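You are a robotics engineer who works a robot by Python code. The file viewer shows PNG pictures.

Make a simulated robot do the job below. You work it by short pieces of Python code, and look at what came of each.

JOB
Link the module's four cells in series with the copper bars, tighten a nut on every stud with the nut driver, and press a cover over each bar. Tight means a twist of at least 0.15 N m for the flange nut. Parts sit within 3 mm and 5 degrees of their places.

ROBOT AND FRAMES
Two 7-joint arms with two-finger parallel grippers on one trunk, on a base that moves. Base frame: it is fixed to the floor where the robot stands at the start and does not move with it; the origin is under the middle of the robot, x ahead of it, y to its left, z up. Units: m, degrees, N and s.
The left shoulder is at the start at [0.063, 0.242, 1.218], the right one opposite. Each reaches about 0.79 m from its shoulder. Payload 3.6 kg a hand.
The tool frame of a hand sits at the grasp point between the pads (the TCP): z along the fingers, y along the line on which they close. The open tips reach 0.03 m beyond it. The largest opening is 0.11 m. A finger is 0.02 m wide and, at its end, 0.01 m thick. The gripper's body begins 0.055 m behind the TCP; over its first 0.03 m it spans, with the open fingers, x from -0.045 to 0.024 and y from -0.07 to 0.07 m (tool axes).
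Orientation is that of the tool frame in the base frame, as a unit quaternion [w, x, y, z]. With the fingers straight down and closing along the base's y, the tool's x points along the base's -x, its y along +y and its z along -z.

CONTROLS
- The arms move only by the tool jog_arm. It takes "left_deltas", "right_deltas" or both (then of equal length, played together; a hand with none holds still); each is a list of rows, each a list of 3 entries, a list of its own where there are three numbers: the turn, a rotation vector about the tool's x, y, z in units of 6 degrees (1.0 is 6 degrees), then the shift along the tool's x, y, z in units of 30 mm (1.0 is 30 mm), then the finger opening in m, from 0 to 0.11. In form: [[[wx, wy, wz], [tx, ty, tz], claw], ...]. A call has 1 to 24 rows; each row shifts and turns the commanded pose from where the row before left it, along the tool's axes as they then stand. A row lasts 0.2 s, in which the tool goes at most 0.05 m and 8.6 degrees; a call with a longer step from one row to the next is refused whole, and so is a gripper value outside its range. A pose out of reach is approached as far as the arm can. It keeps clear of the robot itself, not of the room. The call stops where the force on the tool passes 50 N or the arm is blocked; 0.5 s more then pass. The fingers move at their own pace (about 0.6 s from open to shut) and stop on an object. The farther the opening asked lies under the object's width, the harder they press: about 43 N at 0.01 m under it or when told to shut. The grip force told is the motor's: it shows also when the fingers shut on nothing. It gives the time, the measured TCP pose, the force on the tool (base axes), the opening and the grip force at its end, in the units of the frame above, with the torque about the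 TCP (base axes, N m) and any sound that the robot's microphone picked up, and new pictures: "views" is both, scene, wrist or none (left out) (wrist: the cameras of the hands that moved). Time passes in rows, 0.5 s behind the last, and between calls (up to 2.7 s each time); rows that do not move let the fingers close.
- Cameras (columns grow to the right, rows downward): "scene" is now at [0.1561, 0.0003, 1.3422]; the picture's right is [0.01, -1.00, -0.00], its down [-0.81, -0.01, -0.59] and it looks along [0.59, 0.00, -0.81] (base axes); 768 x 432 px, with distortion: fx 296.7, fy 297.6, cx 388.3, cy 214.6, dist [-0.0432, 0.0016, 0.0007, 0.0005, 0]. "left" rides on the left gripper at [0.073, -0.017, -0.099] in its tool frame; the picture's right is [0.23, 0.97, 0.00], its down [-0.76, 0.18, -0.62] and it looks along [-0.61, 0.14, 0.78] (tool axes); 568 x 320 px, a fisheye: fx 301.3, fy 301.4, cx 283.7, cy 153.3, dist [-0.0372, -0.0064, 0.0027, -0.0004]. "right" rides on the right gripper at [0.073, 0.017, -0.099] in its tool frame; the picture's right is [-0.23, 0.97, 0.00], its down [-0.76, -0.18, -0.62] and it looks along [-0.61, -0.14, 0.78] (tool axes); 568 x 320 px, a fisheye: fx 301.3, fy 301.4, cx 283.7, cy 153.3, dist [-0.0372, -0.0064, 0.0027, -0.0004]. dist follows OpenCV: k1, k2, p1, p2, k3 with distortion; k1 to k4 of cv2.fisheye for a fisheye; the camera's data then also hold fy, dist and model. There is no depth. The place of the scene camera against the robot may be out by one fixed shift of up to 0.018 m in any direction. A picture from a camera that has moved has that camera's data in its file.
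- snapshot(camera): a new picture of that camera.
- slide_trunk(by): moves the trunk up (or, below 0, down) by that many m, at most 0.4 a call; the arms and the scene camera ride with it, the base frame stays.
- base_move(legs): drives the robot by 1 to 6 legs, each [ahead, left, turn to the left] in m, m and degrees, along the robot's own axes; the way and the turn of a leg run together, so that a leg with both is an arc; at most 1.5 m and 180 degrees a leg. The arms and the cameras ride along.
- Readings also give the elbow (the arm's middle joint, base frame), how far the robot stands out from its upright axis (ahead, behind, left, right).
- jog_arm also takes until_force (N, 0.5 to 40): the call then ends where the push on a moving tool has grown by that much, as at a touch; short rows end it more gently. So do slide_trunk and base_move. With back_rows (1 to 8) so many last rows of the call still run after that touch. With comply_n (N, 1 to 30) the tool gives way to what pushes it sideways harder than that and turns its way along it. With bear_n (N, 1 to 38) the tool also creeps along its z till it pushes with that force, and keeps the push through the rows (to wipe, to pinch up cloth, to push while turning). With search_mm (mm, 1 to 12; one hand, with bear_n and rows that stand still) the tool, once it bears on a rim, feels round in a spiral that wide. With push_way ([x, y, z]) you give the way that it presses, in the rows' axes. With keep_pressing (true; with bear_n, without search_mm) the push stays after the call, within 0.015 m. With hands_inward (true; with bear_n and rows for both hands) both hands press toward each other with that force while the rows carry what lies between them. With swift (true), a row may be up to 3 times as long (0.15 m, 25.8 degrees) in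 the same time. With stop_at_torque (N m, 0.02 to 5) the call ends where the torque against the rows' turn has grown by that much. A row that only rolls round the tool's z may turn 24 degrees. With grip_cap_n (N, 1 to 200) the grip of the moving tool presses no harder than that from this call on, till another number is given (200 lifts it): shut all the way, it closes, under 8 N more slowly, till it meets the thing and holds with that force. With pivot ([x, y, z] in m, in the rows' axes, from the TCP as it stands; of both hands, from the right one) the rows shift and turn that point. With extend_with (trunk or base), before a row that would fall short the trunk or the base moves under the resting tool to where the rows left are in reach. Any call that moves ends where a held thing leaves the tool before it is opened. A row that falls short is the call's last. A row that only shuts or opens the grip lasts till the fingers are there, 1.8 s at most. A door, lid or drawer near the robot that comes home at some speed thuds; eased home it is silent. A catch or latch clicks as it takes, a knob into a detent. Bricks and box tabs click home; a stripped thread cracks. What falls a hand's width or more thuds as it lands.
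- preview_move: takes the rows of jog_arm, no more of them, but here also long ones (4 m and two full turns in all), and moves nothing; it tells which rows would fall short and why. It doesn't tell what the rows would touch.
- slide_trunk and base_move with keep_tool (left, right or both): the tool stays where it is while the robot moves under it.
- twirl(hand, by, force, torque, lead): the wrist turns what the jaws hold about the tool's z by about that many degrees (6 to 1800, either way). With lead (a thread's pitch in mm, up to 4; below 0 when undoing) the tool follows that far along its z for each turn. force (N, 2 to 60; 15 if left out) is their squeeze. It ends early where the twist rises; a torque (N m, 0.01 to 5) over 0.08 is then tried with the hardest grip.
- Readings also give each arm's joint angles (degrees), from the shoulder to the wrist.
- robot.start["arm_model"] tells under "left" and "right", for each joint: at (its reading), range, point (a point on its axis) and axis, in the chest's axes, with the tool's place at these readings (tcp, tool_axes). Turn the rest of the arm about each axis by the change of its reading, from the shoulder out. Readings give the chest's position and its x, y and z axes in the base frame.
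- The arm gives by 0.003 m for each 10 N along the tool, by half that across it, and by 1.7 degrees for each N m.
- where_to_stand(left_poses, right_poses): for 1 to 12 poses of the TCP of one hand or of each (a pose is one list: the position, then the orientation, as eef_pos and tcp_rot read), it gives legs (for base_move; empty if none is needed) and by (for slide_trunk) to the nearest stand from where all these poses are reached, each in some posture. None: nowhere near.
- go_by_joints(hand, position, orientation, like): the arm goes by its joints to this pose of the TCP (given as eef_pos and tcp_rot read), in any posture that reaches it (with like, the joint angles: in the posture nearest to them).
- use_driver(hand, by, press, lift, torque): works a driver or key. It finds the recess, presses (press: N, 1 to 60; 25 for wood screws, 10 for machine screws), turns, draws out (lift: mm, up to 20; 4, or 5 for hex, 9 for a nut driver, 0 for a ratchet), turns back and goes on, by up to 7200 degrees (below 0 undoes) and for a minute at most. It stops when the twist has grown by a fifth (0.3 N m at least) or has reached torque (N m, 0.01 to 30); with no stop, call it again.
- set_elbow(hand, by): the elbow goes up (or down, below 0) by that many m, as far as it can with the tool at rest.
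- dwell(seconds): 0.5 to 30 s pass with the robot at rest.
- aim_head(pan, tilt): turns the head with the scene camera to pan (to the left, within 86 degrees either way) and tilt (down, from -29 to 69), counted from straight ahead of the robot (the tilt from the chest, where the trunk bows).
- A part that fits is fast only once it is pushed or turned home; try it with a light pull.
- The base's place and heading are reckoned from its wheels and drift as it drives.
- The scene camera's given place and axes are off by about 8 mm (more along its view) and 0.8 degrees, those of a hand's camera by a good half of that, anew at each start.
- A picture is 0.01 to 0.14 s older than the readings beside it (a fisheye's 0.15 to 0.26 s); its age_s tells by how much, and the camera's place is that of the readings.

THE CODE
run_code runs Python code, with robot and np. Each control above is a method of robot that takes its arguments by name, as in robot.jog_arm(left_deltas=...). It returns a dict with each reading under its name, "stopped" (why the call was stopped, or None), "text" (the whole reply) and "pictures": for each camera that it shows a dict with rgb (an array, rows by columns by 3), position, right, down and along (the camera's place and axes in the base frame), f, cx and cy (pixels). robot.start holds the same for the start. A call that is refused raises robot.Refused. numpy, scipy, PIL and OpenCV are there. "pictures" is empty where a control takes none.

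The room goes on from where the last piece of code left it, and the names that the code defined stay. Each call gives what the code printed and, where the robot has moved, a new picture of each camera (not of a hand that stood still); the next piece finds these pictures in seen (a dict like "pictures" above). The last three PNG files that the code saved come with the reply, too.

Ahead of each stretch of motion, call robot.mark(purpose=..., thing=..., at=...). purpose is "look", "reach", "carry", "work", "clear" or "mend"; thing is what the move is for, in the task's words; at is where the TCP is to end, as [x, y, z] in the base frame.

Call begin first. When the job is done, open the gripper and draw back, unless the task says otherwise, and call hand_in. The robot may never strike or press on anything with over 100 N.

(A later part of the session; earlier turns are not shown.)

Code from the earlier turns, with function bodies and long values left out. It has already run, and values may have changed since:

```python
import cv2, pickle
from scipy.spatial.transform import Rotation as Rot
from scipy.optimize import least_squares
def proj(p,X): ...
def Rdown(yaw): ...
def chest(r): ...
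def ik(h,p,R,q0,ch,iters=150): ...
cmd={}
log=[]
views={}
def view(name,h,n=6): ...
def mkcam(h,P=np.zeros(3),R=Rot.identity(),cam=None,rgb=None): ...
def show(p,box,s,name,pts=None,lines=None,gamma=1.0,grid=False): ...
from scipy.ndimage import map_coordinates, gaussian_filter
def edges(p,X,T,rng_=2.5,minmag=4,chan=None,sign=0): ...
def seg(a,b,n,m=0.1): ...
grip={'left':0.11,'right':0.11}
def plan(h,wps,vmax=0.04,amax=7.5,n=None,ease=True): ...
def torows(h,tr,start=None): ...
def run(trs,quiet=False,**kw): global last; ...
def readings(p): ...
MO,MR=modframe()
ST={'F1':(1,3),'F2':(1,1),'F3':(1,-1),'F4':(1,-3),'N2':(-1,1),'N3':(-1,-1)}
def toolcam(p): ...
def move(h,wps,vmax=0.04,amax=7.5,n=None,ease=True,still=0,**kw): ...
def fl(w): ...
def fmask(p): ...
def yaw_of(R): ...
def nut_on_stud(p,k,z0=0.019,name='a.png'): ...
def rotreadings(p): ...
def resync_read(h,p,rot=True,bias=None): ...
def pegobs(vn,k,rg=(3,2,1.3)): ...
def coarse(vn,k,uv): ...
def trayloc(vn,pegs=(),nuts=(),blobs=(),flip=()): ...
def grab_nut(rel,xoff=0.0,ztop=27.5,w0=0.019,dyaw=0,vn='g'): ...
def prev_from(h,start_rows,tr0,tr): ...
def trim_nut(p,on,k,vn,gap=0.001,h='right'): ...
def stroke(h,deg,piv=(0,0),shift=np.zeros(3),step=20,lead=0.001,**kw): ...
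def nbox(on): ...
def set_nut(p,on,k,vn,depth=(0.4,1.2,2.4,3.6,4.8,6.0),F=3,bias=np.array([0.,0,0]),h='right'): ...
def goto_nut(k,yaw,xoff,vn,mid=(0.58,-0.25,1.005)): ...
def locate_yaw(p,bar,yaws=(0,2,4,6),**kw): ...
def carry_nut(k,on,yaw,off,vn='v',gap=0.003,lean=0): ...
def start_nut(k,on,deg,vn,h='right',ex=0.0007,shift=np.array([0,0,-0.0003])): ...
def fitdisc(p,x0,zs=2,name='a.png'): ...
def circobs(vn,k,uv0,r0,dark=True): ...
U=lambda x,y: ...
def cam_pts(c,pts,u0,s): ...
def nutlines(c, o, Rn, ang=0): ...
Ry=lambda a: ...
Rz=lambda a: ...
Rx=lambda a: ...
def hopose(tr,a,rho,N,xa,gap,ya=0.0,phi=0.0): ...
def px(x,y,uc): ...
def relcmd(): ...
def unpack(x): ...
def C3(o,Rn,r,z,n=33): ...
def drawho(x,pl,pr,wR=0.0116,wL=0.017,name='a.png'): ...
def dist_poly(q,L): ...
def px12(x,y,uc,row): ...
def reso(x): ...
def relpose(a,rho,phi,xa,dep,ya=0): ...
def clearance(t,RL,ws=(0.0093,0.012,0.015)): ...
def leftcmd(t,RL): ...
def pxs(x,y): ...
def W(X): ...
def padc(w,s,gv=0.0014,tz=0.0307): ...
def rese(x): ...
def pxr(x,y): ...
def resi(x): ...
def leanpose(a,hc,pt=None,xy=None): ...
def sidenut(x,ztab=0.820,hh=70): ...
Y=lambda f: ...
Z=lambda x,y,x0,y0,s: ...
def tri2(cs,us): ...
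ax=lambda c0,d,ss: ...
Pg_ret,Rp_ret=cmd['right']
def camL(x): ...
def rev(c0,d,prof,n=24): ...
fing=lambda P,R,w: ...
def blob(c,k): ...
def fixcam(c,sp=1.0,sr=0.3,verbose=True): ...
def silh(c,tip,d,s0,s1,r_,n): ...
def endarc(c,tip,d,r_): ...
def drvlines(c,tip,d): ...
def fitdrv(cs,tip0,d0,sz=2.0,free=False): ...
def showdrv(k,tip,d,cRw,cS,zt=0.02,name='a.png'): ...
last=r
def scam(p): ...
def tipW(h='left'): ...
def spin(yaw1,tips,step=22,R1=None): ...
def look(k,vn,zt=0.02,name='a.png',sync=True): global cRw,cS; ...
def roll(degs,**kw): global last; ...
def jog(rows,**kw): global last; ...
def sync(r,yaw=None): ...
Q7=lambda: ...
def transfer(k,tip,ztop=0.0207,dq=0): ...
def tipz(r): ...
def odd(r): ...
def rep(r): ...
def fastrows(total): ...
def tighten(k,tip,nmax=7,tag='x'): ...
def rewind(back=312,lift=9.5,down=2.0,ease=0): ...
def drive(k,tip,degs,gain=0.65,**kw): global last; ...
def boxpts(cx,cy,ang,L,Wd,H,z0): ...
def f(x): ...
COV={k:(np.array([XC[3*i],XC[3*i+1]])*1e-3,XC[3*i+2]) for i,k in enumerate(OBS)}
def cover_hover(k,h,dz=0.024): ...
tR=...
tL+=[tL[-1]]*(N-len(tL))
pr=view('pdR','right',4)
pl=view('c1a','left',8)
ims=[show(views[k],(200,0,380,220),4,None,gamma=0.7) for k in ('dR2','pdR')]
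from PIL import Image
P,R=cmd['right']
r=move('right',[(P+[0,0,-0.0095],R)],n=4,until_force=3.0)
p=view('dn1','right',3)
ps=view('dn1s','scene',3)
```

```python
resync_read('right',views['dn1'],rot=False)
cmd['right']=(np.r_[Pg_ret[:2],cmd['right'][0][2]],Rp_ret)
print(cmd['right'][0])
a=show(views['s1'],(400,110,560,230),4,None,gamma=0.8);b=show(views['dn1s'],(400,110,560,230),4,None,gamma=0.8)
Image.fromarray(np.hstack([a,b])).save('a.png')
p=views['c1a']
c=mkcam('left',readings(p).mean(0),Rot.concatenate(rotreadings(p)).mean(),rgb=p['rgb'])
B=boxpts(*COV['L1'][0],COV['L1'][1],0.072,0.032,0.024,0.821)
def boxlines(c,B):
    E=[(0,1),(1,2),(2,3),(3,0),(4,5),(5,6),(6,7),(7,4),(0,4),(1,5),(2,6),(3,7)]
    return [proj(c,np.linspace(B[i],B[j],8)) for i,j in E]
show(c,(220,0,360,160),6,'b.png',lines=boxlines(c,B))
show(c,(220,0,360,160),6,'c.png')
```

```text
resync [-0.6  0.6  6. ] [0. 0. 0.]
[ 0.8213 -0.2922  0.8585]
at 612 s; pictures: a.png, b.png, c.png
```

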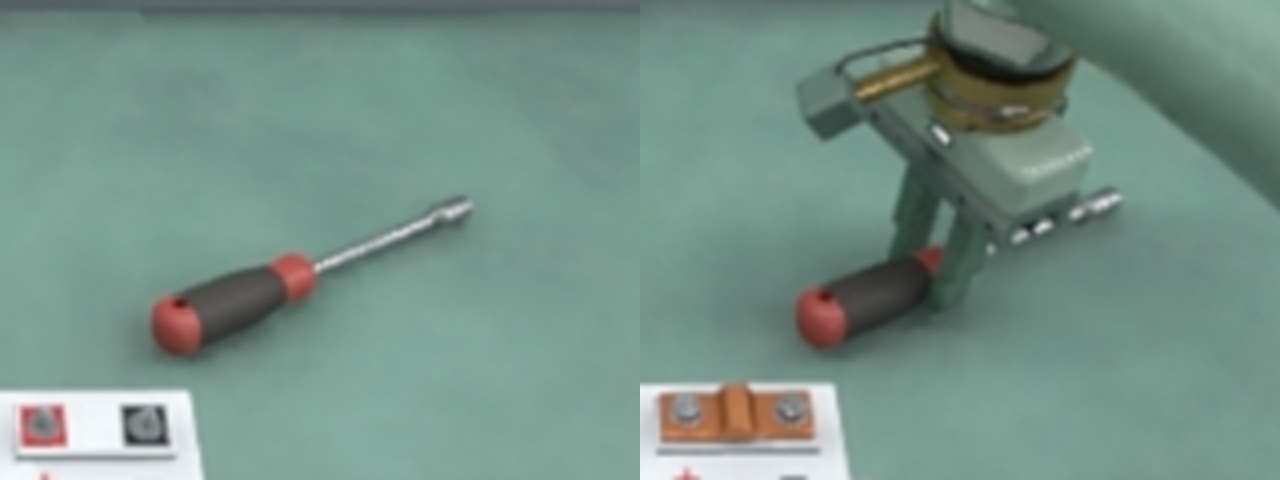

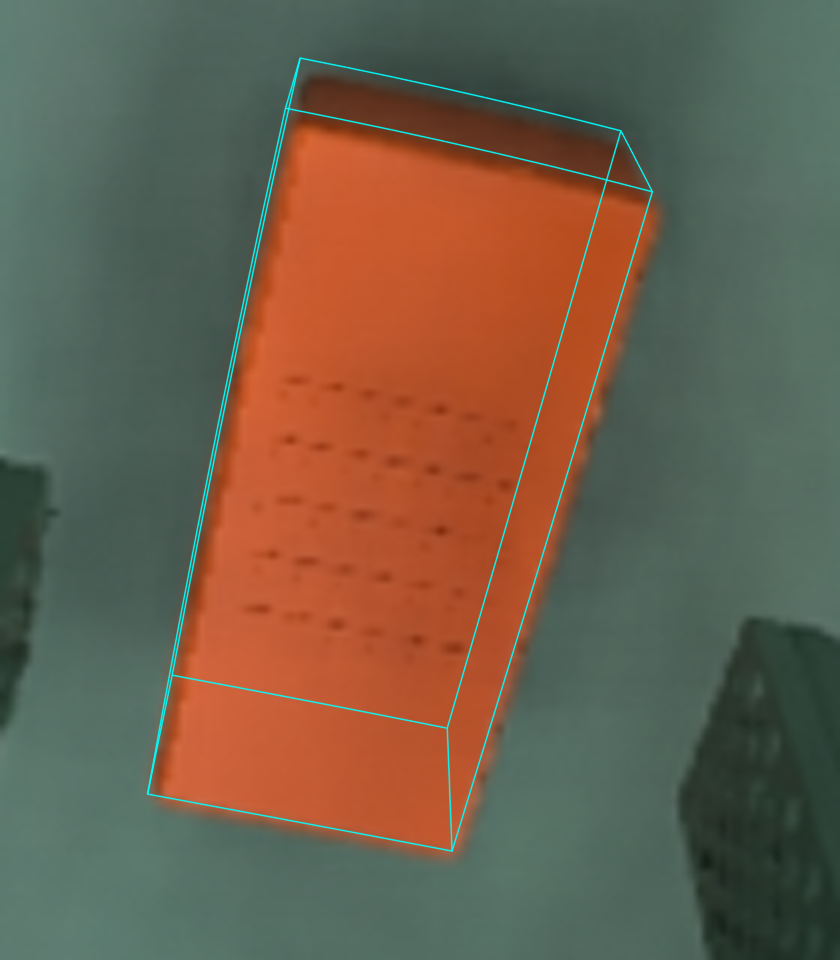

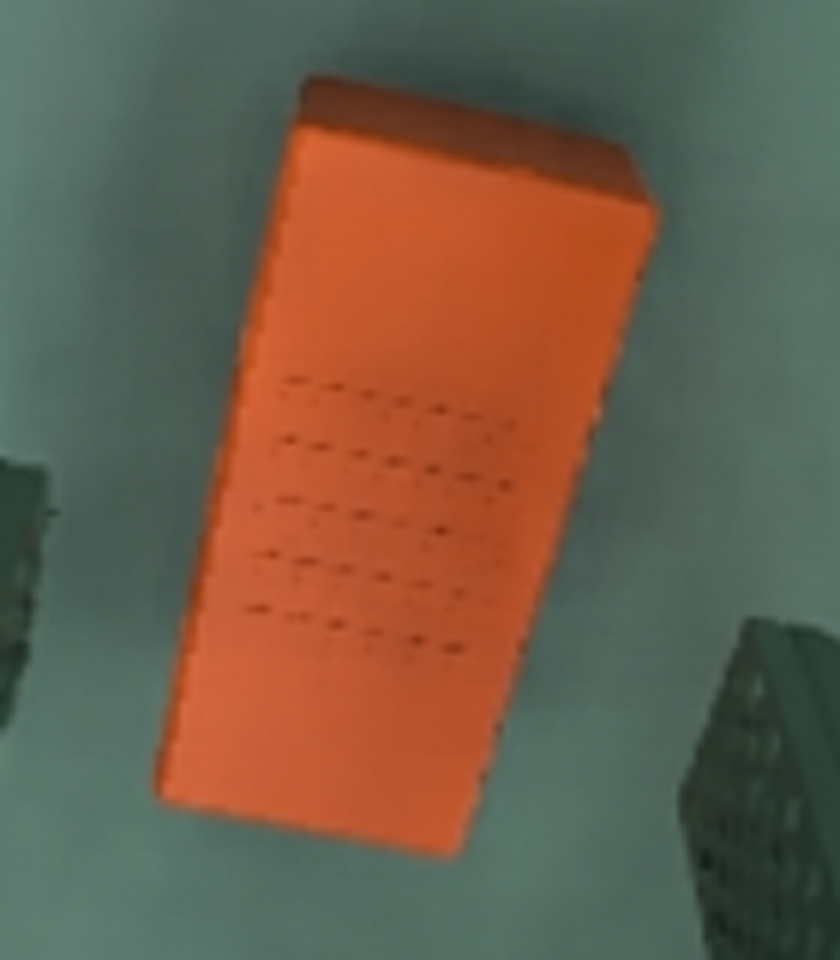

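```python
def coveredges(L,W,H,n=14):
    """cover frame: origin centre of top face, x long axis (towards the camera), y across, z down"""
    a,b=L/2,W/2
    E={'tn':seg([a,-b,0],[a,b,0],n,0.12),'tf':seg([-a,-b,0],[-a,b,0],n,0.12),
       'tl':seg([-a,-b,0],[a,-b,0],2*n,0.05),'tr':seg([-a,b,0],[a,b,0],2*n,0.05),
       'bn':seg([a,-b,H],[a,b,H],n,0.12),'vl':seg([a,-b,0],[a,-b,H],6,0.2),'vr':seg([a,b,0],[a,b,H],6,0.2),
       'bl':seg([-a,-b,H],[a,-b,H],2*n,0.05),'br':seg([-a,b,H],[a,b,H],2*n,0.05),
       'bf':seg([-a,-b,H],[-a,b,H],n,0.12),'fl':seg([-a,-b,0],[-a,-b,H],6,0.2),'fr':seg([-a,b,0],[-a,b,H],6,0.2)}
    return E
def covlines(c,P,R,dims):
    a,b,H=dims[0]/2,dims[1]/2,dims[2]
    B=P+R.apply([[sx*a,sy*b,z] for z in (0,H) for sx,sy in ((1,1),(1,-1),(-1,-1),(-1,1))]);return boxlines(c,B)
print(c['position'],c['along'])
p=views['c1a']
# profile across the left edge
P0=np.r_[COV['L1'][0],0.845];R0=Rdown(90+COV['L1'][1])
for k in ['tl','tr','tn','tf']:
    X,T=coveredges(.072,.032,.024)[k];X=P0+R0.apply(X);T=R0.apply(T)
    u=proj(c,X);t=proj(c,X+1e-4*T)-u;t/=np.linalg.norm(t,axis=1,keepdims=True);n=np.c_[t[:,1],-t[:,0]]
    s=np.arange(-6,6.1,1);Q=u[:,None]+n[:,None]*s[None,:,None]
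    print(k);print(np.stack([map_coordinates(p['rgb'][:,:,j].astype(float),[Q[...,1],Q[...,0]],order=1).mean(0) for j in range(3)]).round())
```

```text
[0.5851 0.0618 0.9968] [-0.178   0.5928 -0.7854]
tl
[[205. 205. 201. 182. 154. 122.  95.  80.  74.  74.  74.  75.  76.]
 [ 96.  97.  93.  82.  75.  78.  86.  91.  93.  94.  94.  95.  96.]
 [ 56.  56.  51.  40.  39.  53.  71.  82.  85.  85.  86.  87.  87.]]
tr
[[ 76.  76.  78.  91. 117. 151. 175. 182. 183. 182. 181. 181. 180.]
 [ 97.  96.  94.  90.  84.  83.  83.  82.  80.  80.  79.  79.  78.]
 [ 88.  88.  85.  76.  63.  52.  46.  41.  39.  39.  38.  38.  38.]]
tn
[[195. 194. 189. 169. 140. 117. 106. 102.  98.  95.  91.  85.  75.]
 [ 88.  88.  86.  75.  60.  54.  54.  54.  53.  51.  49.  47.  51.]
 [ 45.  45.  43.  33.  24.  24.  30.  33.  32.  31.  29.  30.  36.]]
tf
[[ 83.  82.  83.  89. 107. 140. 174. 193. 197. 197. 196. 196. 196.]
 [108. 108. 107. 105.  99.  94.  93.  93.  92.  92.  92.  92.  92.]
 [ 98.  98.  97.  93.  83.  69.  59.  56.  54.  53.  53.  53.  53.]]
at 612 s; pictures: none, as the robot has not moved
```

```python
LUM=[0.299,0.587,0.114];CHR=[0.75,-0.55,-0.2]
def cov_obs(c,P,R,dims,rng=2.5,hand=None,skip=(),maskfn=None):
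    """edge observations of a cover (top-centre P, rotation R, tool-like axes)"""
    E=coveredges(*dims);cc=R.inv().apply(c['position']-P);a,b,H=dims[0]/2,dims[1]/2,dims[2]
    vis={'t':cc[2]<0,'n':cc[0]>a,'f':cc[0]<-a,'l':cc[1]<-b,'r':cc[1]>b,'b':False}
    faces={'tn':'tn','tf':'tf','tl':'tl','tr':'tr','bn':'bn','vl':'nl','vr':'nr','bl':'bl','br':'br','bf':'bf','fl':'fl','fr':'fr'}
    ctr=proj(c,P+R.apply([0,0,H/2]))[0];out=[]
    for k,(X,T) in E.items():
        if k in skip: continue
        f1,f2=faces[k];nv=vis[f1]+vis[f2]
        if nv==0: continue
        Xw=P+R.apply(X);Tw=R.apply(T);u=proj(c,Xw);t=proj(c,Xw+1e-4*Tw)-u;n=np.c_[t[:,1],-t[:,0]]
        if nv==2:
            if k[0]!='t': continue
            cen=proj(c,P)[0];sg=np.sign(np.median(((cen-u)*n).sum(1)));ch_=LUM;mm=5
        else:
            sg=np.sign(np.median(((ctr-u)*n).sum(1)));ch_=CHR;mm=6
            # skip silhouettes of faces seen under 3.5 px
            if k in('bl','br'):
                ut=proj(c,Xw-R.apply([0,0,H]));nn=n/np.linalg.norm(n,axis=1,keepdims=True)
                if np.median(np.abs(((ut-u)*nn).sum(1)))<3.5: continue
        i,uv,nn,mg=edges(c,Xw,Tw,rng,mm,chan=ch_,sign=sg)
        if maskfn is not None and len(i):
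            v=~maskfn(uv,nn,k,X[i]);i,uv,nn=i[v],uv[v],nn[v]
        if len(i): out.append((k,i,uv,nn))
    return out
def cov_res(c,P,R,dims,ob):
    E=coveredges(*dims)
    return [((proj(c,P+R.apply(E[k][0][i]))-uv)*n).sum(1) for k,i,uv,n in ob]
def fitcover(c,P0,R0,dims,sig,draw=None,box=(200,0,380,200),skip=(),maskfn=None,rng0=4,verbose=True,s=5):
    """x: shift mm (cover axes), rot deg (cover axes), dims mm; sig: priors"""
    sig=np.array(sig,float);x=np.zeros(9)
    g=lambda x:(P0+R0.apply(x[:3]*1e-3),R0*Rot.from_rotvec(np.radians(x[3:6])),np.array(dims)+x[6:]*1e-3)
    for it in range(4):
        ob=cov_obs(c,*g(x),rng0 if it==0 else 2.0,skip=skip,maskfn=maskfn)
        so=least_squares(lambda x:np.concatenate([e/0.35 for e in cov_res(c,*g(x),ob)]+[x/sig]),x,loss='soft_l1');x=so.x
    sd=np.sqrt(np.diag(np.linalg.inv(so.jac.T@so.jac)))
    if verbose:
        print('cover x',x.round(2),'sd',sd.round(2));print({o[0]:(len(e),round(float(np.median(e)),2),round(float(e.std()),2)) for o,e in zip(ob,cov_res(c,*g(x),ob))})
    if draw: show(c,box,s,draw,np.vstack([o[2] for o in ob]),covlines(c,*g(x)))
    return g(x)
p=views['c1a'];c=mkcam('left',readings(p).mean(0),Rot.concatenate(rotreadings(p)).mean(),rgb=p['rgb'])
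print(readings(p))
f1=fitcover(c,P0,R0,(.072,.032,.024),[5,5,0.01,.01,.01,5,3,3,3],'b.png',box=(220,0,360,160),s=6)
print(f1[0],yaw_of(f1[1]),f1[2])
```

```text
[[0.5644 0.1316 0.8975]
 [0.565  0.1312 0.8959]
 [0.5651 0.1331 0.897 ]]
cover x [-0.96  0.77 -0.   -0.   -0.    0.28 -0.19  0.4  -0.9 ] sd [0.05 0.03 0.01 0.01 0.01 0.07 0.09 0.06 0.41]
{'tn': (14, -0.09, 0.11), 'tf': (14, -0.01, 0.08), 'tl': (28, -0.02, 0.12), 'tr': (28, 0.06, 0.13), 'bn': (14, 0.03, 0.08), 'vl': (6, 0.28, 0.26), 'vr': (6, -0.75, 0.14)}
[0.5648 0.1315 0.845 ] 94.20371412787625 [0.0718 0.0324 0.0231]
at 612 s; pictures: b.png
```

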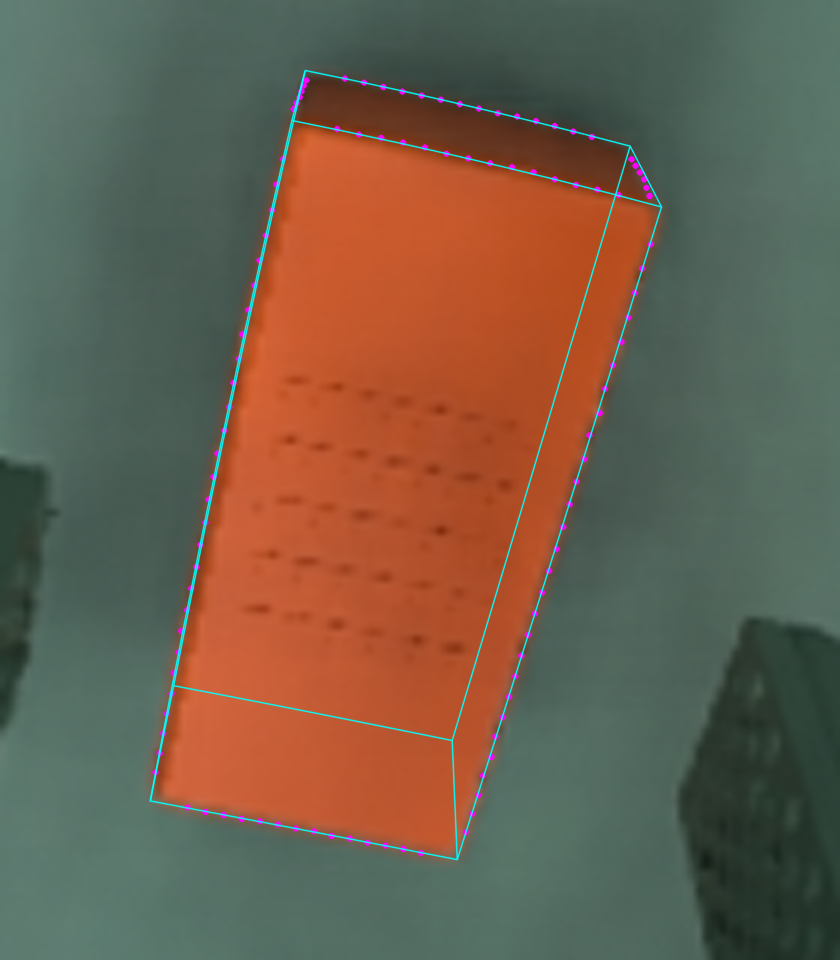

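```python
p=views['c1a'];ct=toolcam(p)
Pm,Rm=readings(p).mean(0),Rot.concatenate(rotreadings(p)).mean()
rel=Rm.inv().apply(f1[0]-Pm);dR=(Rm.inv()*f1[1]).as_rotvec(degrees=True)
print(rel*1e3,dR)
P,R=cmd['left']
Pg=P+R.apply([rel[0]+0.0006,rel[1],rel[2]-(0.0307-0.014)]);Rg=R*Rz(dR[2])
print(Pg,yaw_of(Rg))
Pr,Rr=cmd['right']
Ph,Rh=cover_hover('R','right')
# right: open, lift, and go on to the third cover
rel_rows=[(Pr,Rr,0.030),(Pr,Rr,0.038),(Pr+[0,0,0.004],Rr,0.048)]
sv=cmd['right'],grip['right']
cmd['right']=(rel_rows[-1][0],Rr);grip['right']=0.048
tr=rel_rows+plan('right',[(Pr+[0,0,0.05],Rr,0.056),(Pr+[-0.02,-0.05,0.085],Rdown(-45),0.056),(Ph+[0.02,0.04,0.04],Rdown(44),0.056),(Ph,Rh,0.056)],vmax=0.04,amax=8.2)
cmd['right'],grip['right']=sv
print(len(tr))
print(robot.preview_move(right_deltas=torows('right',tr[:24]))['text'])
q=last['right_joint angles'];ch=chest(last)
for t in tr[::3]+[tr[-1]]:
    o=ik('right',t[0],t[1],q,ch);print(t[0],round(yaw_of(t[1])),o);q=o[0] if isinstance(o,tuple) else o
```

```text
[ 0.3565 -0.0798 51.7799] [ 0.1314 -0.1588  0.2206]
[0.5659 0.1291 0.8639] 94.26441014051348
21
every row is in reach
[ 0.8213 -0.2922  0.8585] -61 (array([  72.8994,   13.0851,  -64.6606,   41.5716,   91.7022, -101.6642,  117.4074]), np.float64(3.05490605425358e-05), array([ 0.5514, -0.3878,  1.0913]))
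[ 0.8213 -0.2922  0.8883] -61 (array([  74.5443,   15.1271,  -63.9551,   46.6158,   94.9876, -107.2032,  122.2083]), np.float64(3.0361151102723212e-05), array([ 0.5531, -0.399 ,  1.1006]))
[ 0.7987 -0.3477  0.9435] -43 (array([  75.1823,   27.993 ,  -61.2921,   64.0499,  105.0337, -119.1449,  112.9682]), np.float64(3.724582832531366e-05), array([ 0.5356, -0.4667,  1.1127]))
[ 0.7687 -0.4063  0.9432] -20 (array([  70.5121,   38.3985,  -57.3814,   74.1394,  107.3931, -121.295 ,   89.4913]), np.float64(1.2183619084921008e-05), array([ 0.5029, -0.5173,  1.105 ]))
[ 0.7378 -0.4594  0.9425] 3 (array([  65.1243,   47.2945,  -52.4748,   81.2226,  108.9634, -122.0302,   63.886 ]), np.float64(3.202786174474299e-05), array([ 0.4668, -0.5563,  1.1013]))
[ 0.7063 -0.5126  0.9409] 26 (array([  58.6233,   55.4366,  -46.4971,   85.6571,  109.8353, -121.0544,   35.6746]), np.float64(9.97950686763266e-07), array([ 0.4282, -0.5876,  1.1022]))
[ 0.6745 -0.5716  0.9298] 49 (array([  49.7874,   62.7525,  -39.3905,   86.2538,  108.7281, -116.4226,    2.849 ]), np.float64(2.901204639846035e-06), array([ 0.388 , -0.6115,  1.1058]))
[ 0.662  -0.5968  0.899 ] 58 (array([  43.4092,   63.7869,  -36.292 ,   83.4608,  104.4028, -109.8861,  -13.8213]), np.float64(1.3938732992426973e-06), array([ 0.3732, -0.6148,  1.0981]))
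at 612 s; pictures: scene
```

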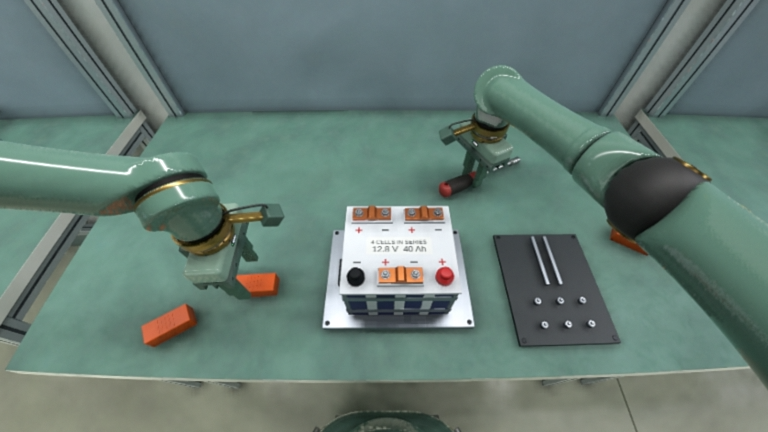

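```python
robot.mark(purpose='clear',thing='nut driver',at=[float(x) for x in tr[4][0]])
tl=plan('left',[(Pg,Rg,0.048)],n=4)
tl=tl+[(Pg,Rg,0.042),(Pg,Rg,0.036),(Pg,Rg,0.031),(Pg,Rg,0.025),(Pg,Rg,0.025)]
r=run({'right':tr[:4]})
if not r['stopped']:
    robot.mark(purpose='reach',thing='covers',at=[float(x) for x in Pg])
    n=len(tr)-4+2
    r=run({'right':tr[4:]+[tr[-1]]*2,'left':[(cmd['left'][0],cmd['left'][1],0.056)]*(n-len(tl)-1)+tl+[tl[-1]]})
print(odd(r))
pl=view('c1g','left');pr=view('c3a','right');ps=view('c1gs','scene',3)
```

```text
t 613.1 stopped None
right [ 0.8204 -0.2917  0.8876] | meas-cmd [-0.9  0.5 -0.7] mm [ 0.2  0.6 -0.3] deg F [-0.7, 0.7, -0.1] M [0.01, -0.01, 0.02] w 0.0523 gf 0.1 q [74.6, 14.6, -63.6, 45.6, 95.2, -107.6, 122.2]
   right joints allow a turn about the tool's z of : [50.0, -290.0]
t 616.9 stopped None
right [ 0.6608 -0.5967  0.8986] | meas-cmd [-1.2  0.1 -0.4] mm [ 0.2  0.3 -0.4] deg F [-0.2, 0.3, -0.1] M [-0.01, -0.01, 0.0] w 0.056 gf 0.0 q [43.1, 63.0, -37.1, 82.4, 103.6, -109.0, -14.1]
left [0.5647 0.1304 0.8616] | meas-cmd [-1.2  1.3 -2.3] mm [-0.2  0.2 -0.1] deg F [0.1, -0.1, 0.2] M [0.0, -0.03, -0.01] w 0.0323 gf 25.7 q [99.1, 49.3, -127.4, 121.3, -128.2, 69.4, -28.1]
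   left_mean force : [-0.25, 0.29, -0.12]
   right_mean force : [0.11, -0.43, -0.41]
   left joints allow a turn about the tool's z of : [150.0, -230.0]
   right joints allow a turn about the tool's z of : [190.0, -160.0]
[]
at 617 s; pictures: scene, right, left
```

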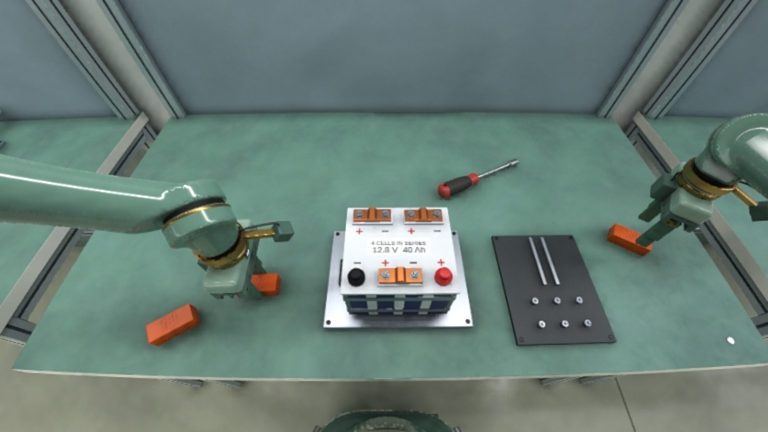

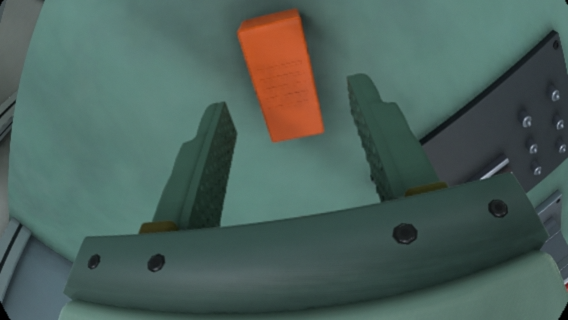

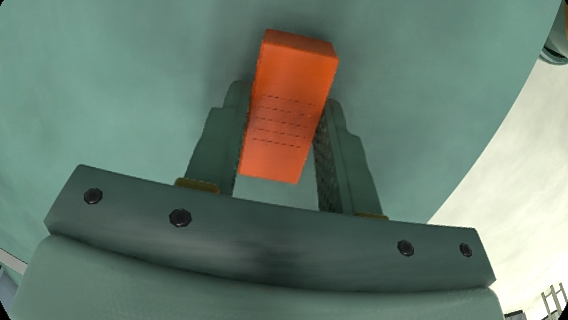

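```python
a=show(views['s1'],(560,200,768,390),3,None,gamma=0.8);b=show(views['c1gs'],(560,200,768,390),3,None,gamma=0.8)
s0=robot.start['pictures']['scene']
cc=show(s0,(384,100,768,432),2,None)
top=np.hstack([a,b]);W=max(top.shape[1],cc.shape[1]);img=np.zeros((top.shape[0]+cc.shape[0],W,3),np.uint8);img[:top.shape[0],:top.shape[1]]=top;img[top.shape[0]:,:cc.shape[1]]=cc
Image.fromarray(img).save('a.png')
p=views['c1g'];ct=toolcam(p)
def fingermask(p):
    m=fmask(p)
    m=cv2.dilate(m.astype(np.uint8),np.ones((3,3),np.uint8))
    def f(uv,n,k,X):
        return np.zeros(len(uv),bool)
    return f
g1=fitcover(ct,np.array([-0.0006,0,0.0167]),Rot.identity(),(.072,.0324,.0235),[5,5,5,.3,1,2,0.01,3,3],'b.png',box=(220,15,360,200),s=5)
print(g1[0]*1e3,g1[1].as_rotvec(degrees=True),g1[2])
print(readings(p))
show(ct,(220,15,360,200),5,'c.png',gamma=0.8)
```

```text
cover x [-0.67  0.    0.92  0.1  -1.32 -0.14 -0.    0.28  1.46] sd [0.21 0.07 0.46 0.24 0.37 0.08 0.01 0.15 0.84]
{'tn': (14, -0.07, 0.2), 'tf': (14, -0.03, 0.12), 'tl': (28, -0.0, 0.41), 'tr': (28, 0.04, 0.23), 'bn': (14, -0.03, 0.09), 'vl': (6, 0.07, 0.11), 'vr': (6, -0.49, 0.15)}
[-1.2714  0.002  17.6155] [ 0.0986 -1.3161 -0.1374] [0.072  0.0327 0.025 ]
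[[0.5647 0.1304 0.8616]
 [0.5653 0.1291 0.8615]
 [0.5652 0.1301 0.8621]]
at 617 s; pictures: a.png, b.png, c.png
```

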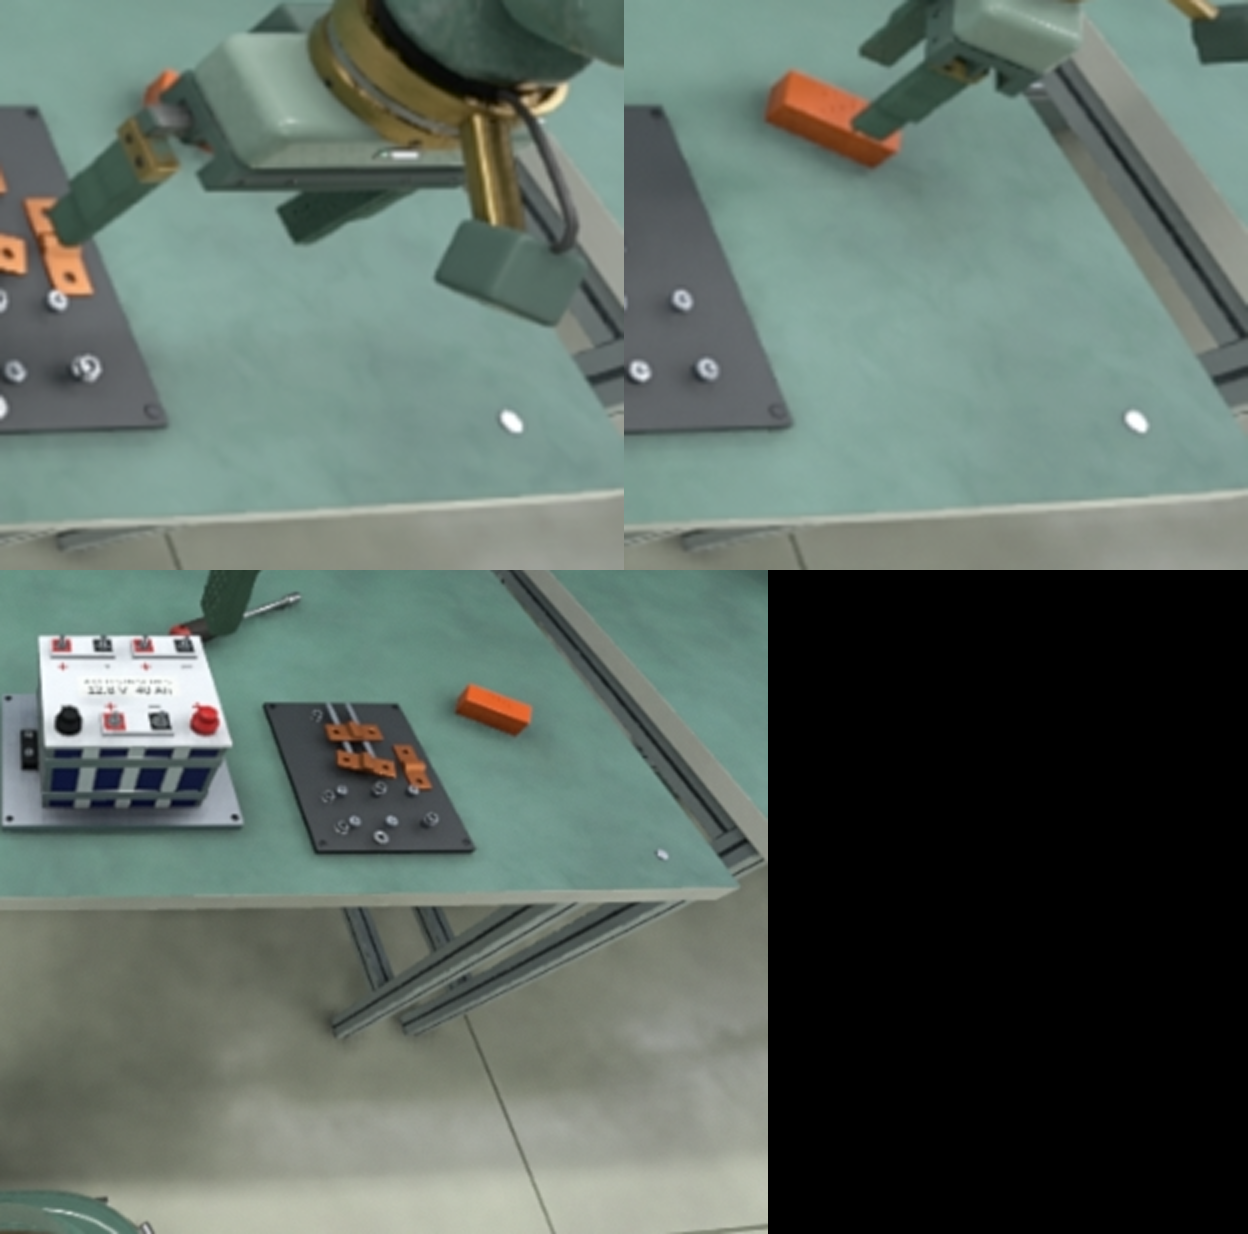

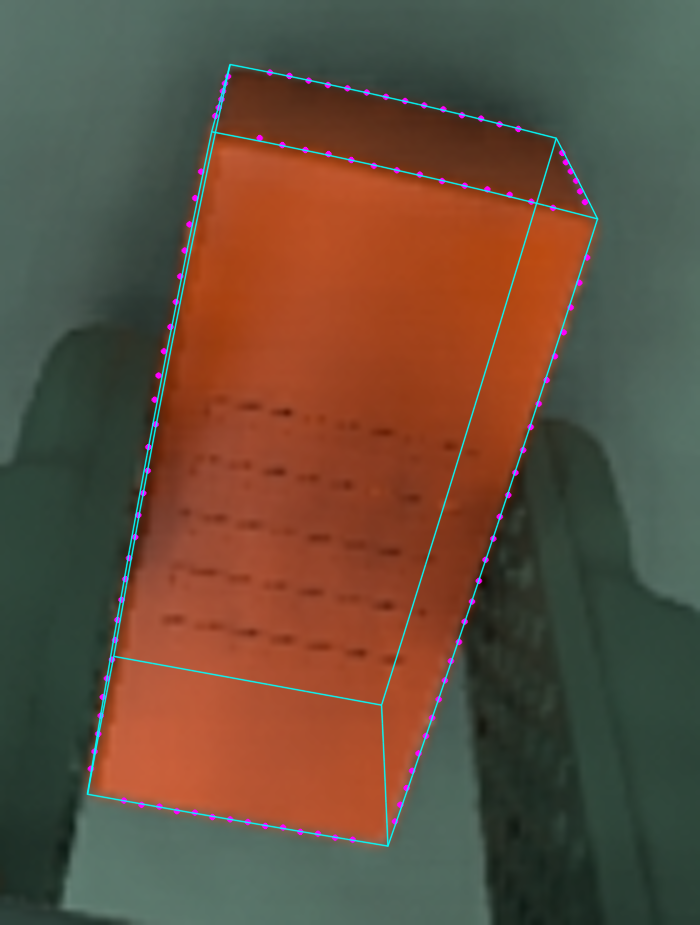

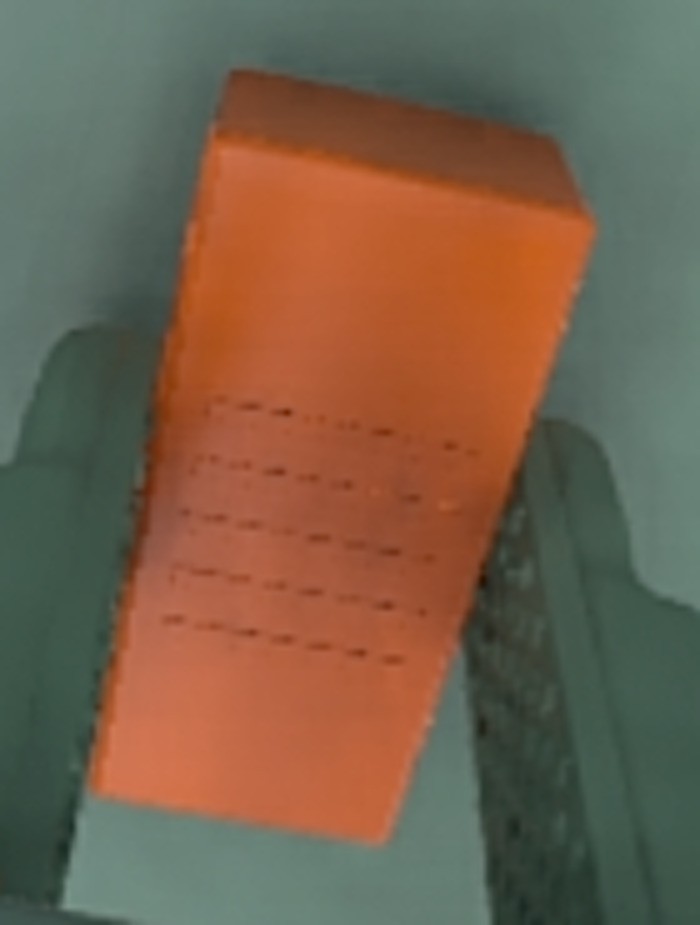

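```python
print([(k,v['hand'],'loccam' in v) for k,v in views.items() if v['hand']!='scene' and 'loccam' in v])
for k,v in views.items():
    if 'loccam' in v: print(k,v['hand'],v['loc'][0].round(4),round(yaw_of(v['loc'][1]),1),v['w'])
ws=sorted(set((h,r[h+'_grip_width'],round(r[h+'_finger_force'])) for r in log for h in ('left','right') if r[h+'_finger_force']>8))
print(ws)
```

```text
[('l1', 'left', True), ('r4', 'right', True), ('r5', 'right', True), ('l2', 'left', True), ('r5b', 'right', True), ('r6', 'right', True), ('l3', 'left', True), ('r7', 'right', True), ('l4', 'left', True), ('r9', 'right', True), ('r10', 'right', True), ('r12', 'right', True), ('r13', 'right', True), ('n1c', 'right', True), ('n1d', 'right', True), ('n1e', 'right', True), ('l5', 'left', True), ('n2c', 'right', True), ('n2d', 'right', True), ('n2e', 'right', True), ('n2f', 'right', True), ('n5c', 'right', True), ('n5d', 'right', True), ('n5e', 'right', True), ('n3c', 'right', True), ('n3d', 'right', True), ('n3e', 'right', True), ('n4c', 'right', True), ('n4d', 'right', True), ('n4e', 'right', True), ('n7c', 'right', True), ('n7d', 'right', True), ('n7e', 'right', True), ('dL6', 'left', True), ('dL7', 'left', True)]
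l1 left [0.5799 0.0907 1.03  ] 91.1 0.1099
r4 right [ 0.6434 -0.1642  1.0049] 90.1 0.0211
r5 right [ 0.6436 -0.1591  0.9859] 91.3 0.0211
l2 left [0.5805 0.0908 1.0311] 90.5 0.1099
r5b right [ 0.6436 -0.1591  0.9859] 91.3 0.0211
r6 right [ 0.6431 -0.1625  0.9857] 91.3 0.0211
l3 left [0.5802 0.0904 1.0311] 90.1 0.1099
r7 right [ 0.6436 -0.1611  0.9737] 91.2 0.0211
l4 left [0.5803 0.0907 1.0309] 90.4 0.1099
r9 right [ 0.6424 -0.0765  0.9895] 90.8 0.0211
r10 right [ 0.6428 -0.0767  0.9739] 90.8 0.0211
r12 right [ 0.5366 -0.1194  0.9902] 90.4 0.021
r13 right [ 0.5372 -0.1208  0.9749] 90.8 0.021
n1c right [ 0.6438 -0.183   0.991 ] 120.1 0.0095
n1d right [ 0.6435 -0.1828  0.9837] 120.2 0.0095
n1e right [ 0.6429 -0.1826  0.983 ] 119.3 0.0165
l5 left [0.5803 0.0908 1.0307] 90.5 0.1099
n2c right [ 0.6446 -0.1379  0.988 ] -139.8 0.0087
n2d right [ 0.6433 -0.1397  0.988 ] -139.8 0.0087
n2e right [ 0.6429 -0.1405  0.9844] -139.9 0.0094
n2f right [ 0.6428 -0.14    0.9836] -68.4 0.0094
n5c right [ 0.6426 -0.0993  0.9888] -159.8 0.0103
n5d right [ 0.643  -0.0981  0.9842] -159.9 0.0103
n5e right [ 0.642  -0.0979  0.983 ] -38.1 0.0103
n3c right [ 0.535  -0.1439  0.9905] -125.0 0.0093
n3d right [ 0.5354 -0.1435  0.9847] -125.0 0.0093
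n3e right [ 0.5396 -0.1412  0.9839] 1.6 0.0093
n4c right [ 0.5341 -0.1039  0.9892] -125.0 0.0092
n4d right [ 0.5335 -0.1034  0.9828] -125.0 0.0092
n4e right [ 0.542  -0.0995  0.9827] -3.1 0.0092
n7c right [ 0.6412 -0.0571  0.992 ] 180.0 0.0092
n7d right [ 0.6417 -0.0564  0.9854] -180.0 0.0092
n7e right [ 0.6425 -0.0567  0.9844] -33.5 0.0092
dL6 left [ 0.6413 -0.1835  1.157 ] 90.2 0.0327
dL7 left [ 0.6395 -0.1776  1.1505] -154.5 0.0326
[('left', 0.007, 10), ('left', 0.0323, 26), ('left', 0.0326, 42), ('left', 0.0326, 43), ('left', 0.0326, 44), ('left', 0.0327, 43), ('left', 0.0328, 42), ('left', 0.0328, 43), ('left', 0.0328, 44), ('right', 0.0087, 28), ('right', 0.0088, 28), ('right', 0.0092, 20), ('right', 0.0092, 21), ('right', 0.0092, 25), ('right', 0.0092, 26), ('right', 0.0093, 20), ('right', 0.0093, 21), ('right', 0.0094, 21), ('right', 0.0095, 24), ('right', 0.0103, 24), ('right', 0.0103, 25), ('right', 0.0116, 22), ('right', 0.0116, 23), ('right', 0.0117, 22), ('right', 0.0117, 23), ('right', 0.0117, 33), ('right', 0.0118, 23), ('right', 0.012, 22), ('right', 0.012, 23), ('right', 0.0124, 21), ('right', 0.021, 43), ('right', 0.0211, 43), ('right', 0.0211, 44), ('right', 0.0256, 43), ('right', 0.0257, 42), ('right', 0.0263, 42), ('right', 0.0263, 43), ('right', 0.0264, 43)]
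at 617 s; pictures: none, as the robot has not moved
```

```python
def platlines(c,ctr,L,W,H):
    B=MO+MR.apply([[ctr[0]+sx*W/2,ctr[1]+sy*L/2,z] for z in (H,0) for sx,sy in ((1,1),(1,-1),(-1,-1),(-1,1))]);return boxlines(c,B)
print(ST)
mid={'F12':(np.array(ST['F1'])[:2]+np.array(ST['F2'])[:2])/2,'F34':(np.array(ST['F3'])[:2]+np.array(ST['F4'])[:2])/2,'N23':(np.array(ST['N2'])[:2]+np.array(ST['N3'])[:2])/2}
print(mid)
c=views['r4']['loccam'];show(c,(150,0,568,220),3,'a.png',gamma=1.3)
c=views['n1c']['loccam'];show(c,(150,0,568,220),3,'b.png',gamma=1.3)
c=views['l1']['loccam'];show(c,(120,0,420,160),4,'c.png',gamma=1.3)
```

```text
{'F1': (1, 3), 'F2': (1, 1), 'F3': (1, -1), 'F4': (1, -3), 'N2': (-1, 1), 'N3': (-1, -1)}
{'F12': array([1., 2.]), 'F34': array([ 1., -2.]), 'N23': array([-1.,  0.])}
at 617 s; pictures: a.png, b.png, c.png
```

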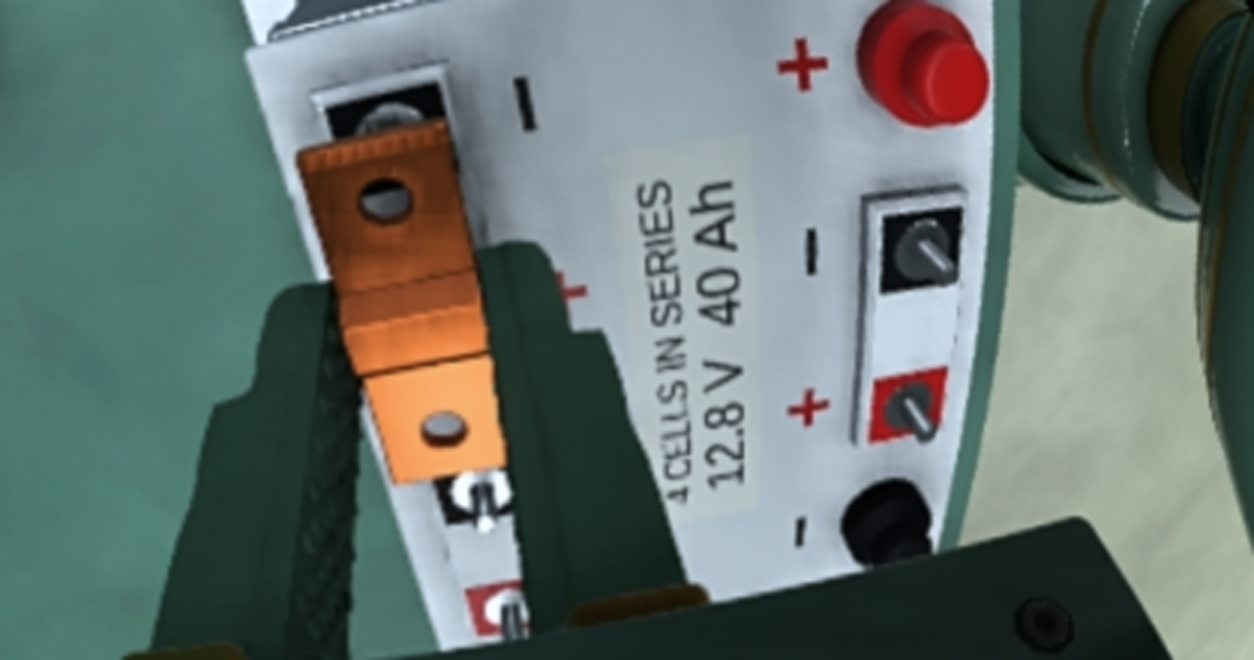

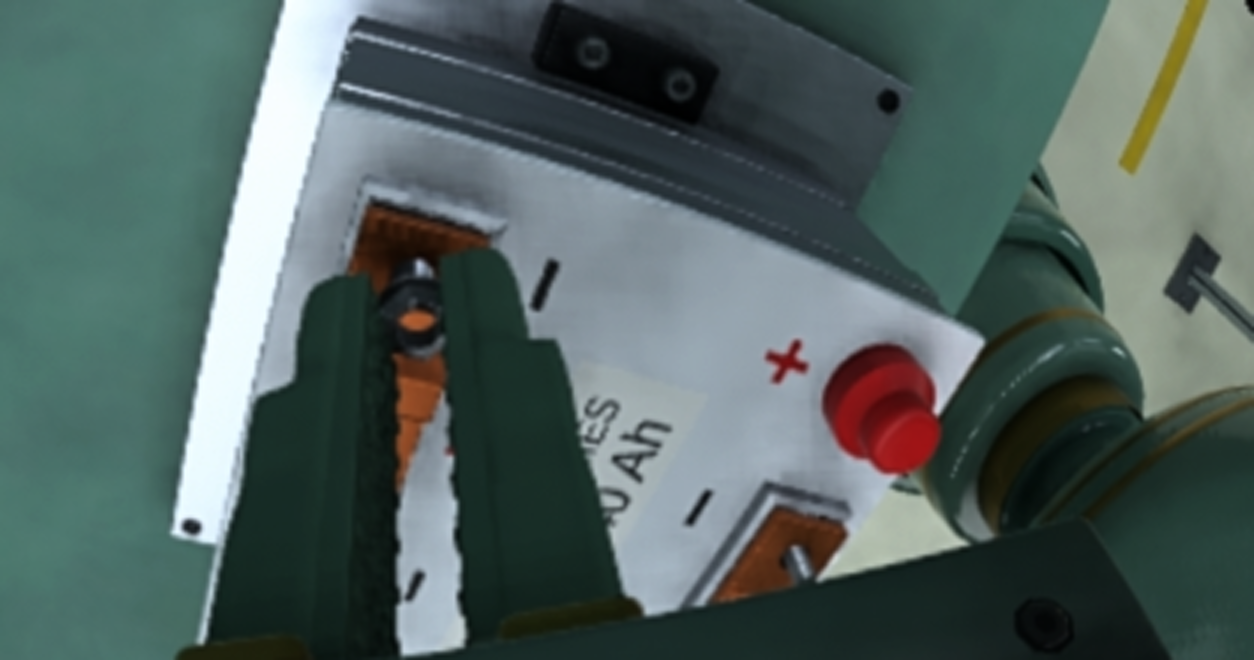

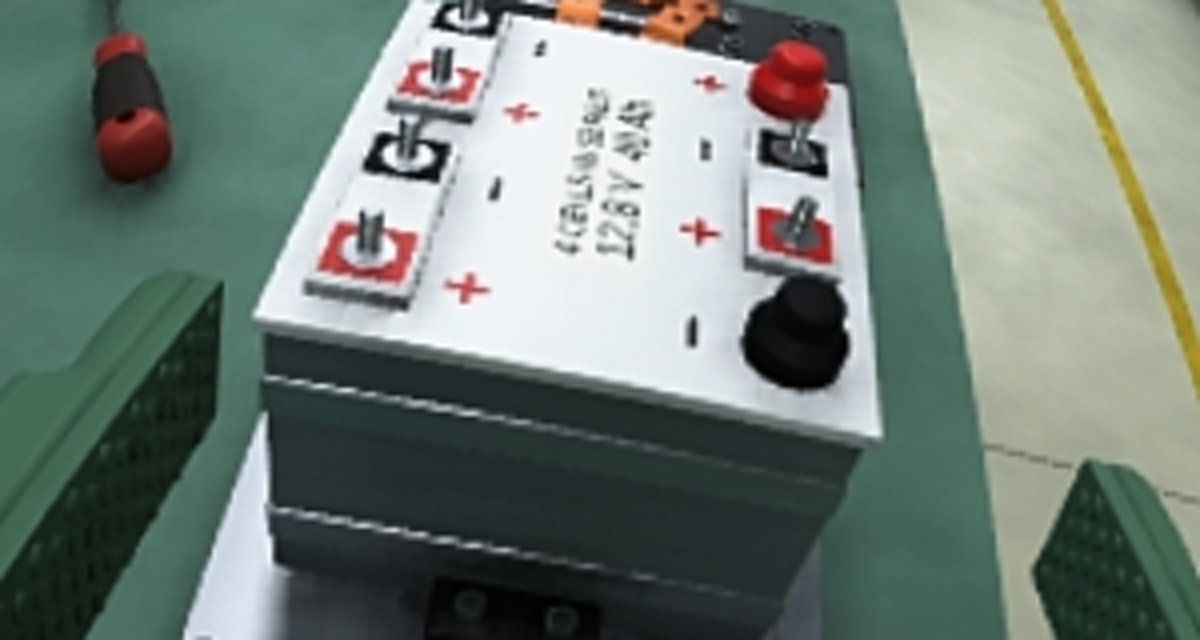

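```python
NRM={'t':(0,0,-1),'b':(0,0,1),'n':(1,0,0),'f':(-1,0,0),'l':(0,-1,0),'r':(0,1,0)}
FACES={'tn':'tn','tf':'tf','tl':'tl','tr':'tr','bn':'bn','vl':'nl','vr':'nr','bl':'bl','br':'br','bf':'bf','fl':'fl','fr':'fr'}
def cov_pts(c,P,R,dims,k,i=None,rad=0.001):
    X,T=coveredges(*dims)[k]
    if i is not None: X,T=X[i],T[i]
    n1,n2=[np.array(NRM[f],float) for f in FACES[k]]
    cc=R.inv().apply(c['position']-P);C=X-rad*(n1+n2);v=cc-C
    n=np.cross(T,v);n/=np.linalg.norm(n,axis=1,keepdims=True);n*=np.sign(n@(n1+n2))[:,None]
    both=((v@n1)>0.01)&((v@n2)>0.01)
    n[both]=(n1+n2)/np.sqrt(2)
    return P+R.apply(C+rad*n)
def cov_res2(c,P,R,dims,ob,rad):
    return [((proj(c,cov_pts(c,P,R,dims,k,i,rad))-uv)*n).sum(1) for k,i,uv,n in ob]
pa,pg=views['c1a'],views['c1g'];ca,cg=toolcam(pa),toolcam(pg)
Pa=np.array([0.0004,0,0.0518]);Pg_=np.array([-0.0006,0,0.0167])
oa=cov_obs(ca,Pa,Rz(0.2),(.0718,.0324,.0231),2.5);og=cov_obs(cg,*g1,2.5)
def unpack(x):
    return (x[0:3]*1e-3,Rot.from_rotvec(np.radians(x[3:6]))),(x[6:9]*1e-3,Rot.from_rotvec(np.radians(x[9:12]))),x[12:15]*1e-3,x[15]*1e-3
def F(x,sw=0.15):
    A,G,d,rad=unpack(x)
    w=lambda k:0.8 if k=='tn' else 0.35
    R=[e/w(o[0]) for o,e in zip(oa,cov_res2(ca,*A,d,oa,rad))]+[e/w(o[0]) for o,e in zip(og,cov_res2(cg,*G,d,og,rad))]
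    return np.concatenate(R+[[(x[3]-0.13)/.2,(x[4]+0.16)/.25,x[9]/.2,(x[10]+0.16)/.25,(x[2]-x[8]-35.15)/0.5,(x[13]-32.9)/sw,(x[15]-1)/0.7]])
for sw in (0.15,5):
    so=least_squares(F,np.r_[Pa*1e3,0,0,0.2,Pg_*1e3,0,0,0,72,32.9,24,1],loss='soft_l1',args=(sw,));x=so.x;sd=np.sqrt(np.diag(np.linalg.inv(so.jac.T@so.jac)))
    print(x.round(2));print(sd.round(2))
    A,G,d,rad=unpack(x)
    print({o[0]:(round(float(np.median(e)),2),round(float(e.std()),2)) for o,e in zip(oa,cov_res2(ca,*A,d,oa,rad))})
    print({o[0]:(round(float(np.median(e)),2),round(float(e.std()),2)) for o,e in zip(og,cov_res2(cg,*G,d,og,rad))})
    print('bottom z',readings(pg).mean(0)[2]-G[0][2]-d[2])
```

```text
[ 0.31  0.13 50.84  0.03 -0.17  0.23 -0.48  0.04 15.07  0.01 -0.3  -0.24 73.75 32.86 22.79  3.4 ]
[0.41 0.08 0.93 0.21 0.21 0.08 0.44 0.08 0.8  0.18 0.21 0.07 0.44 0.16 0.5  0.59]
{'tn': (-0.19, 0.11), 'tf': (-0.08, 0.08), 'tl': (-0.03, 0.12), 'tr': (0.03, 0.12), 'bn': (0.14, 0.09), 'vl': (0.07, 0.26), 'vr': (0.04, 0.14)}
{'tn': (-0.08, 0.21), 'tf': (0.03, 0.12), 'tl': (0.0, 0.37), 'tr': (0.0, 0.13), 'bn': (-0.11, 0.09), 'vl': (0.08, 0.11), 'vr': (-0.21, 0.09)}
bottom z 0.8238804863459126
[ 1.74 -0.16 47.85  0.03 -0.18  0.23  0.99 -0.26 12.73  0.02 -0.27 -0.25 72.29 32.19 22.31  3.34]
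[1.08 0.22 2.29 0.22 0.21 0.08 1.12 0.23 1.84 0.18 0.2  0.07 1.12 0.5  0.6  0.57]
{'tn': (-0.18, 0.11), 'tf': (-0.07, 0.08), 'tl': (-0.04, 0.12), 'tr': (0.04, 0.12), 'bn': (0.13, 0.09), 'vl': (0.06, 0.26), 'vr': (0.05, 0.14)}
{'tn': (-0.09, 0.21), 'tf': (0.02, 0.12), 'tl': (0.01, 0.37), 'tr': (-0.0, 0.13), 'bn': (-0.1, 0.09), 'vl': (0.09, 0.11), 'vr': (-0.22, 0.09)}
bottom z 0.8267131497537592
at 617 s; pictures: none, as the robot has not moved
```

```python
def lumzoom(p,box,s,lo,hi,ch_=LUM):
    x0,y0,x1,y1=box;g=p['rgb'][y0:y1,x0:x1].astype(float)@np.array(ch_)
    g=cv2.resize(g,None,fx=s,fy=s,interpolation=cv2.INTER_CUBIC);return np.clip((g-lo)/(hi-lo)*255,0,255).astype(np.uint8)
Image.fromarray(np.vstack([lumzoom(pg,(250,20,350,75),12,40,130),lumzoom(pg,(225,150,325,195),12,40,140)])).save('a.png')
pr=views['c3a']
Image.fromarray(np.hstack([show(pr,(225,0,335,150),6,None,gamma=0.8),np.repeat(lumzoom(pr,(225,0,335,150),6,40,130)[...,None],3,2)])).save('b.png')
show(views['c1gs'],(135,295,210,355),12,'c.png',gamma=0.8)
```

```text
at 617 s; pictures: a.png, b.png, c.png
```

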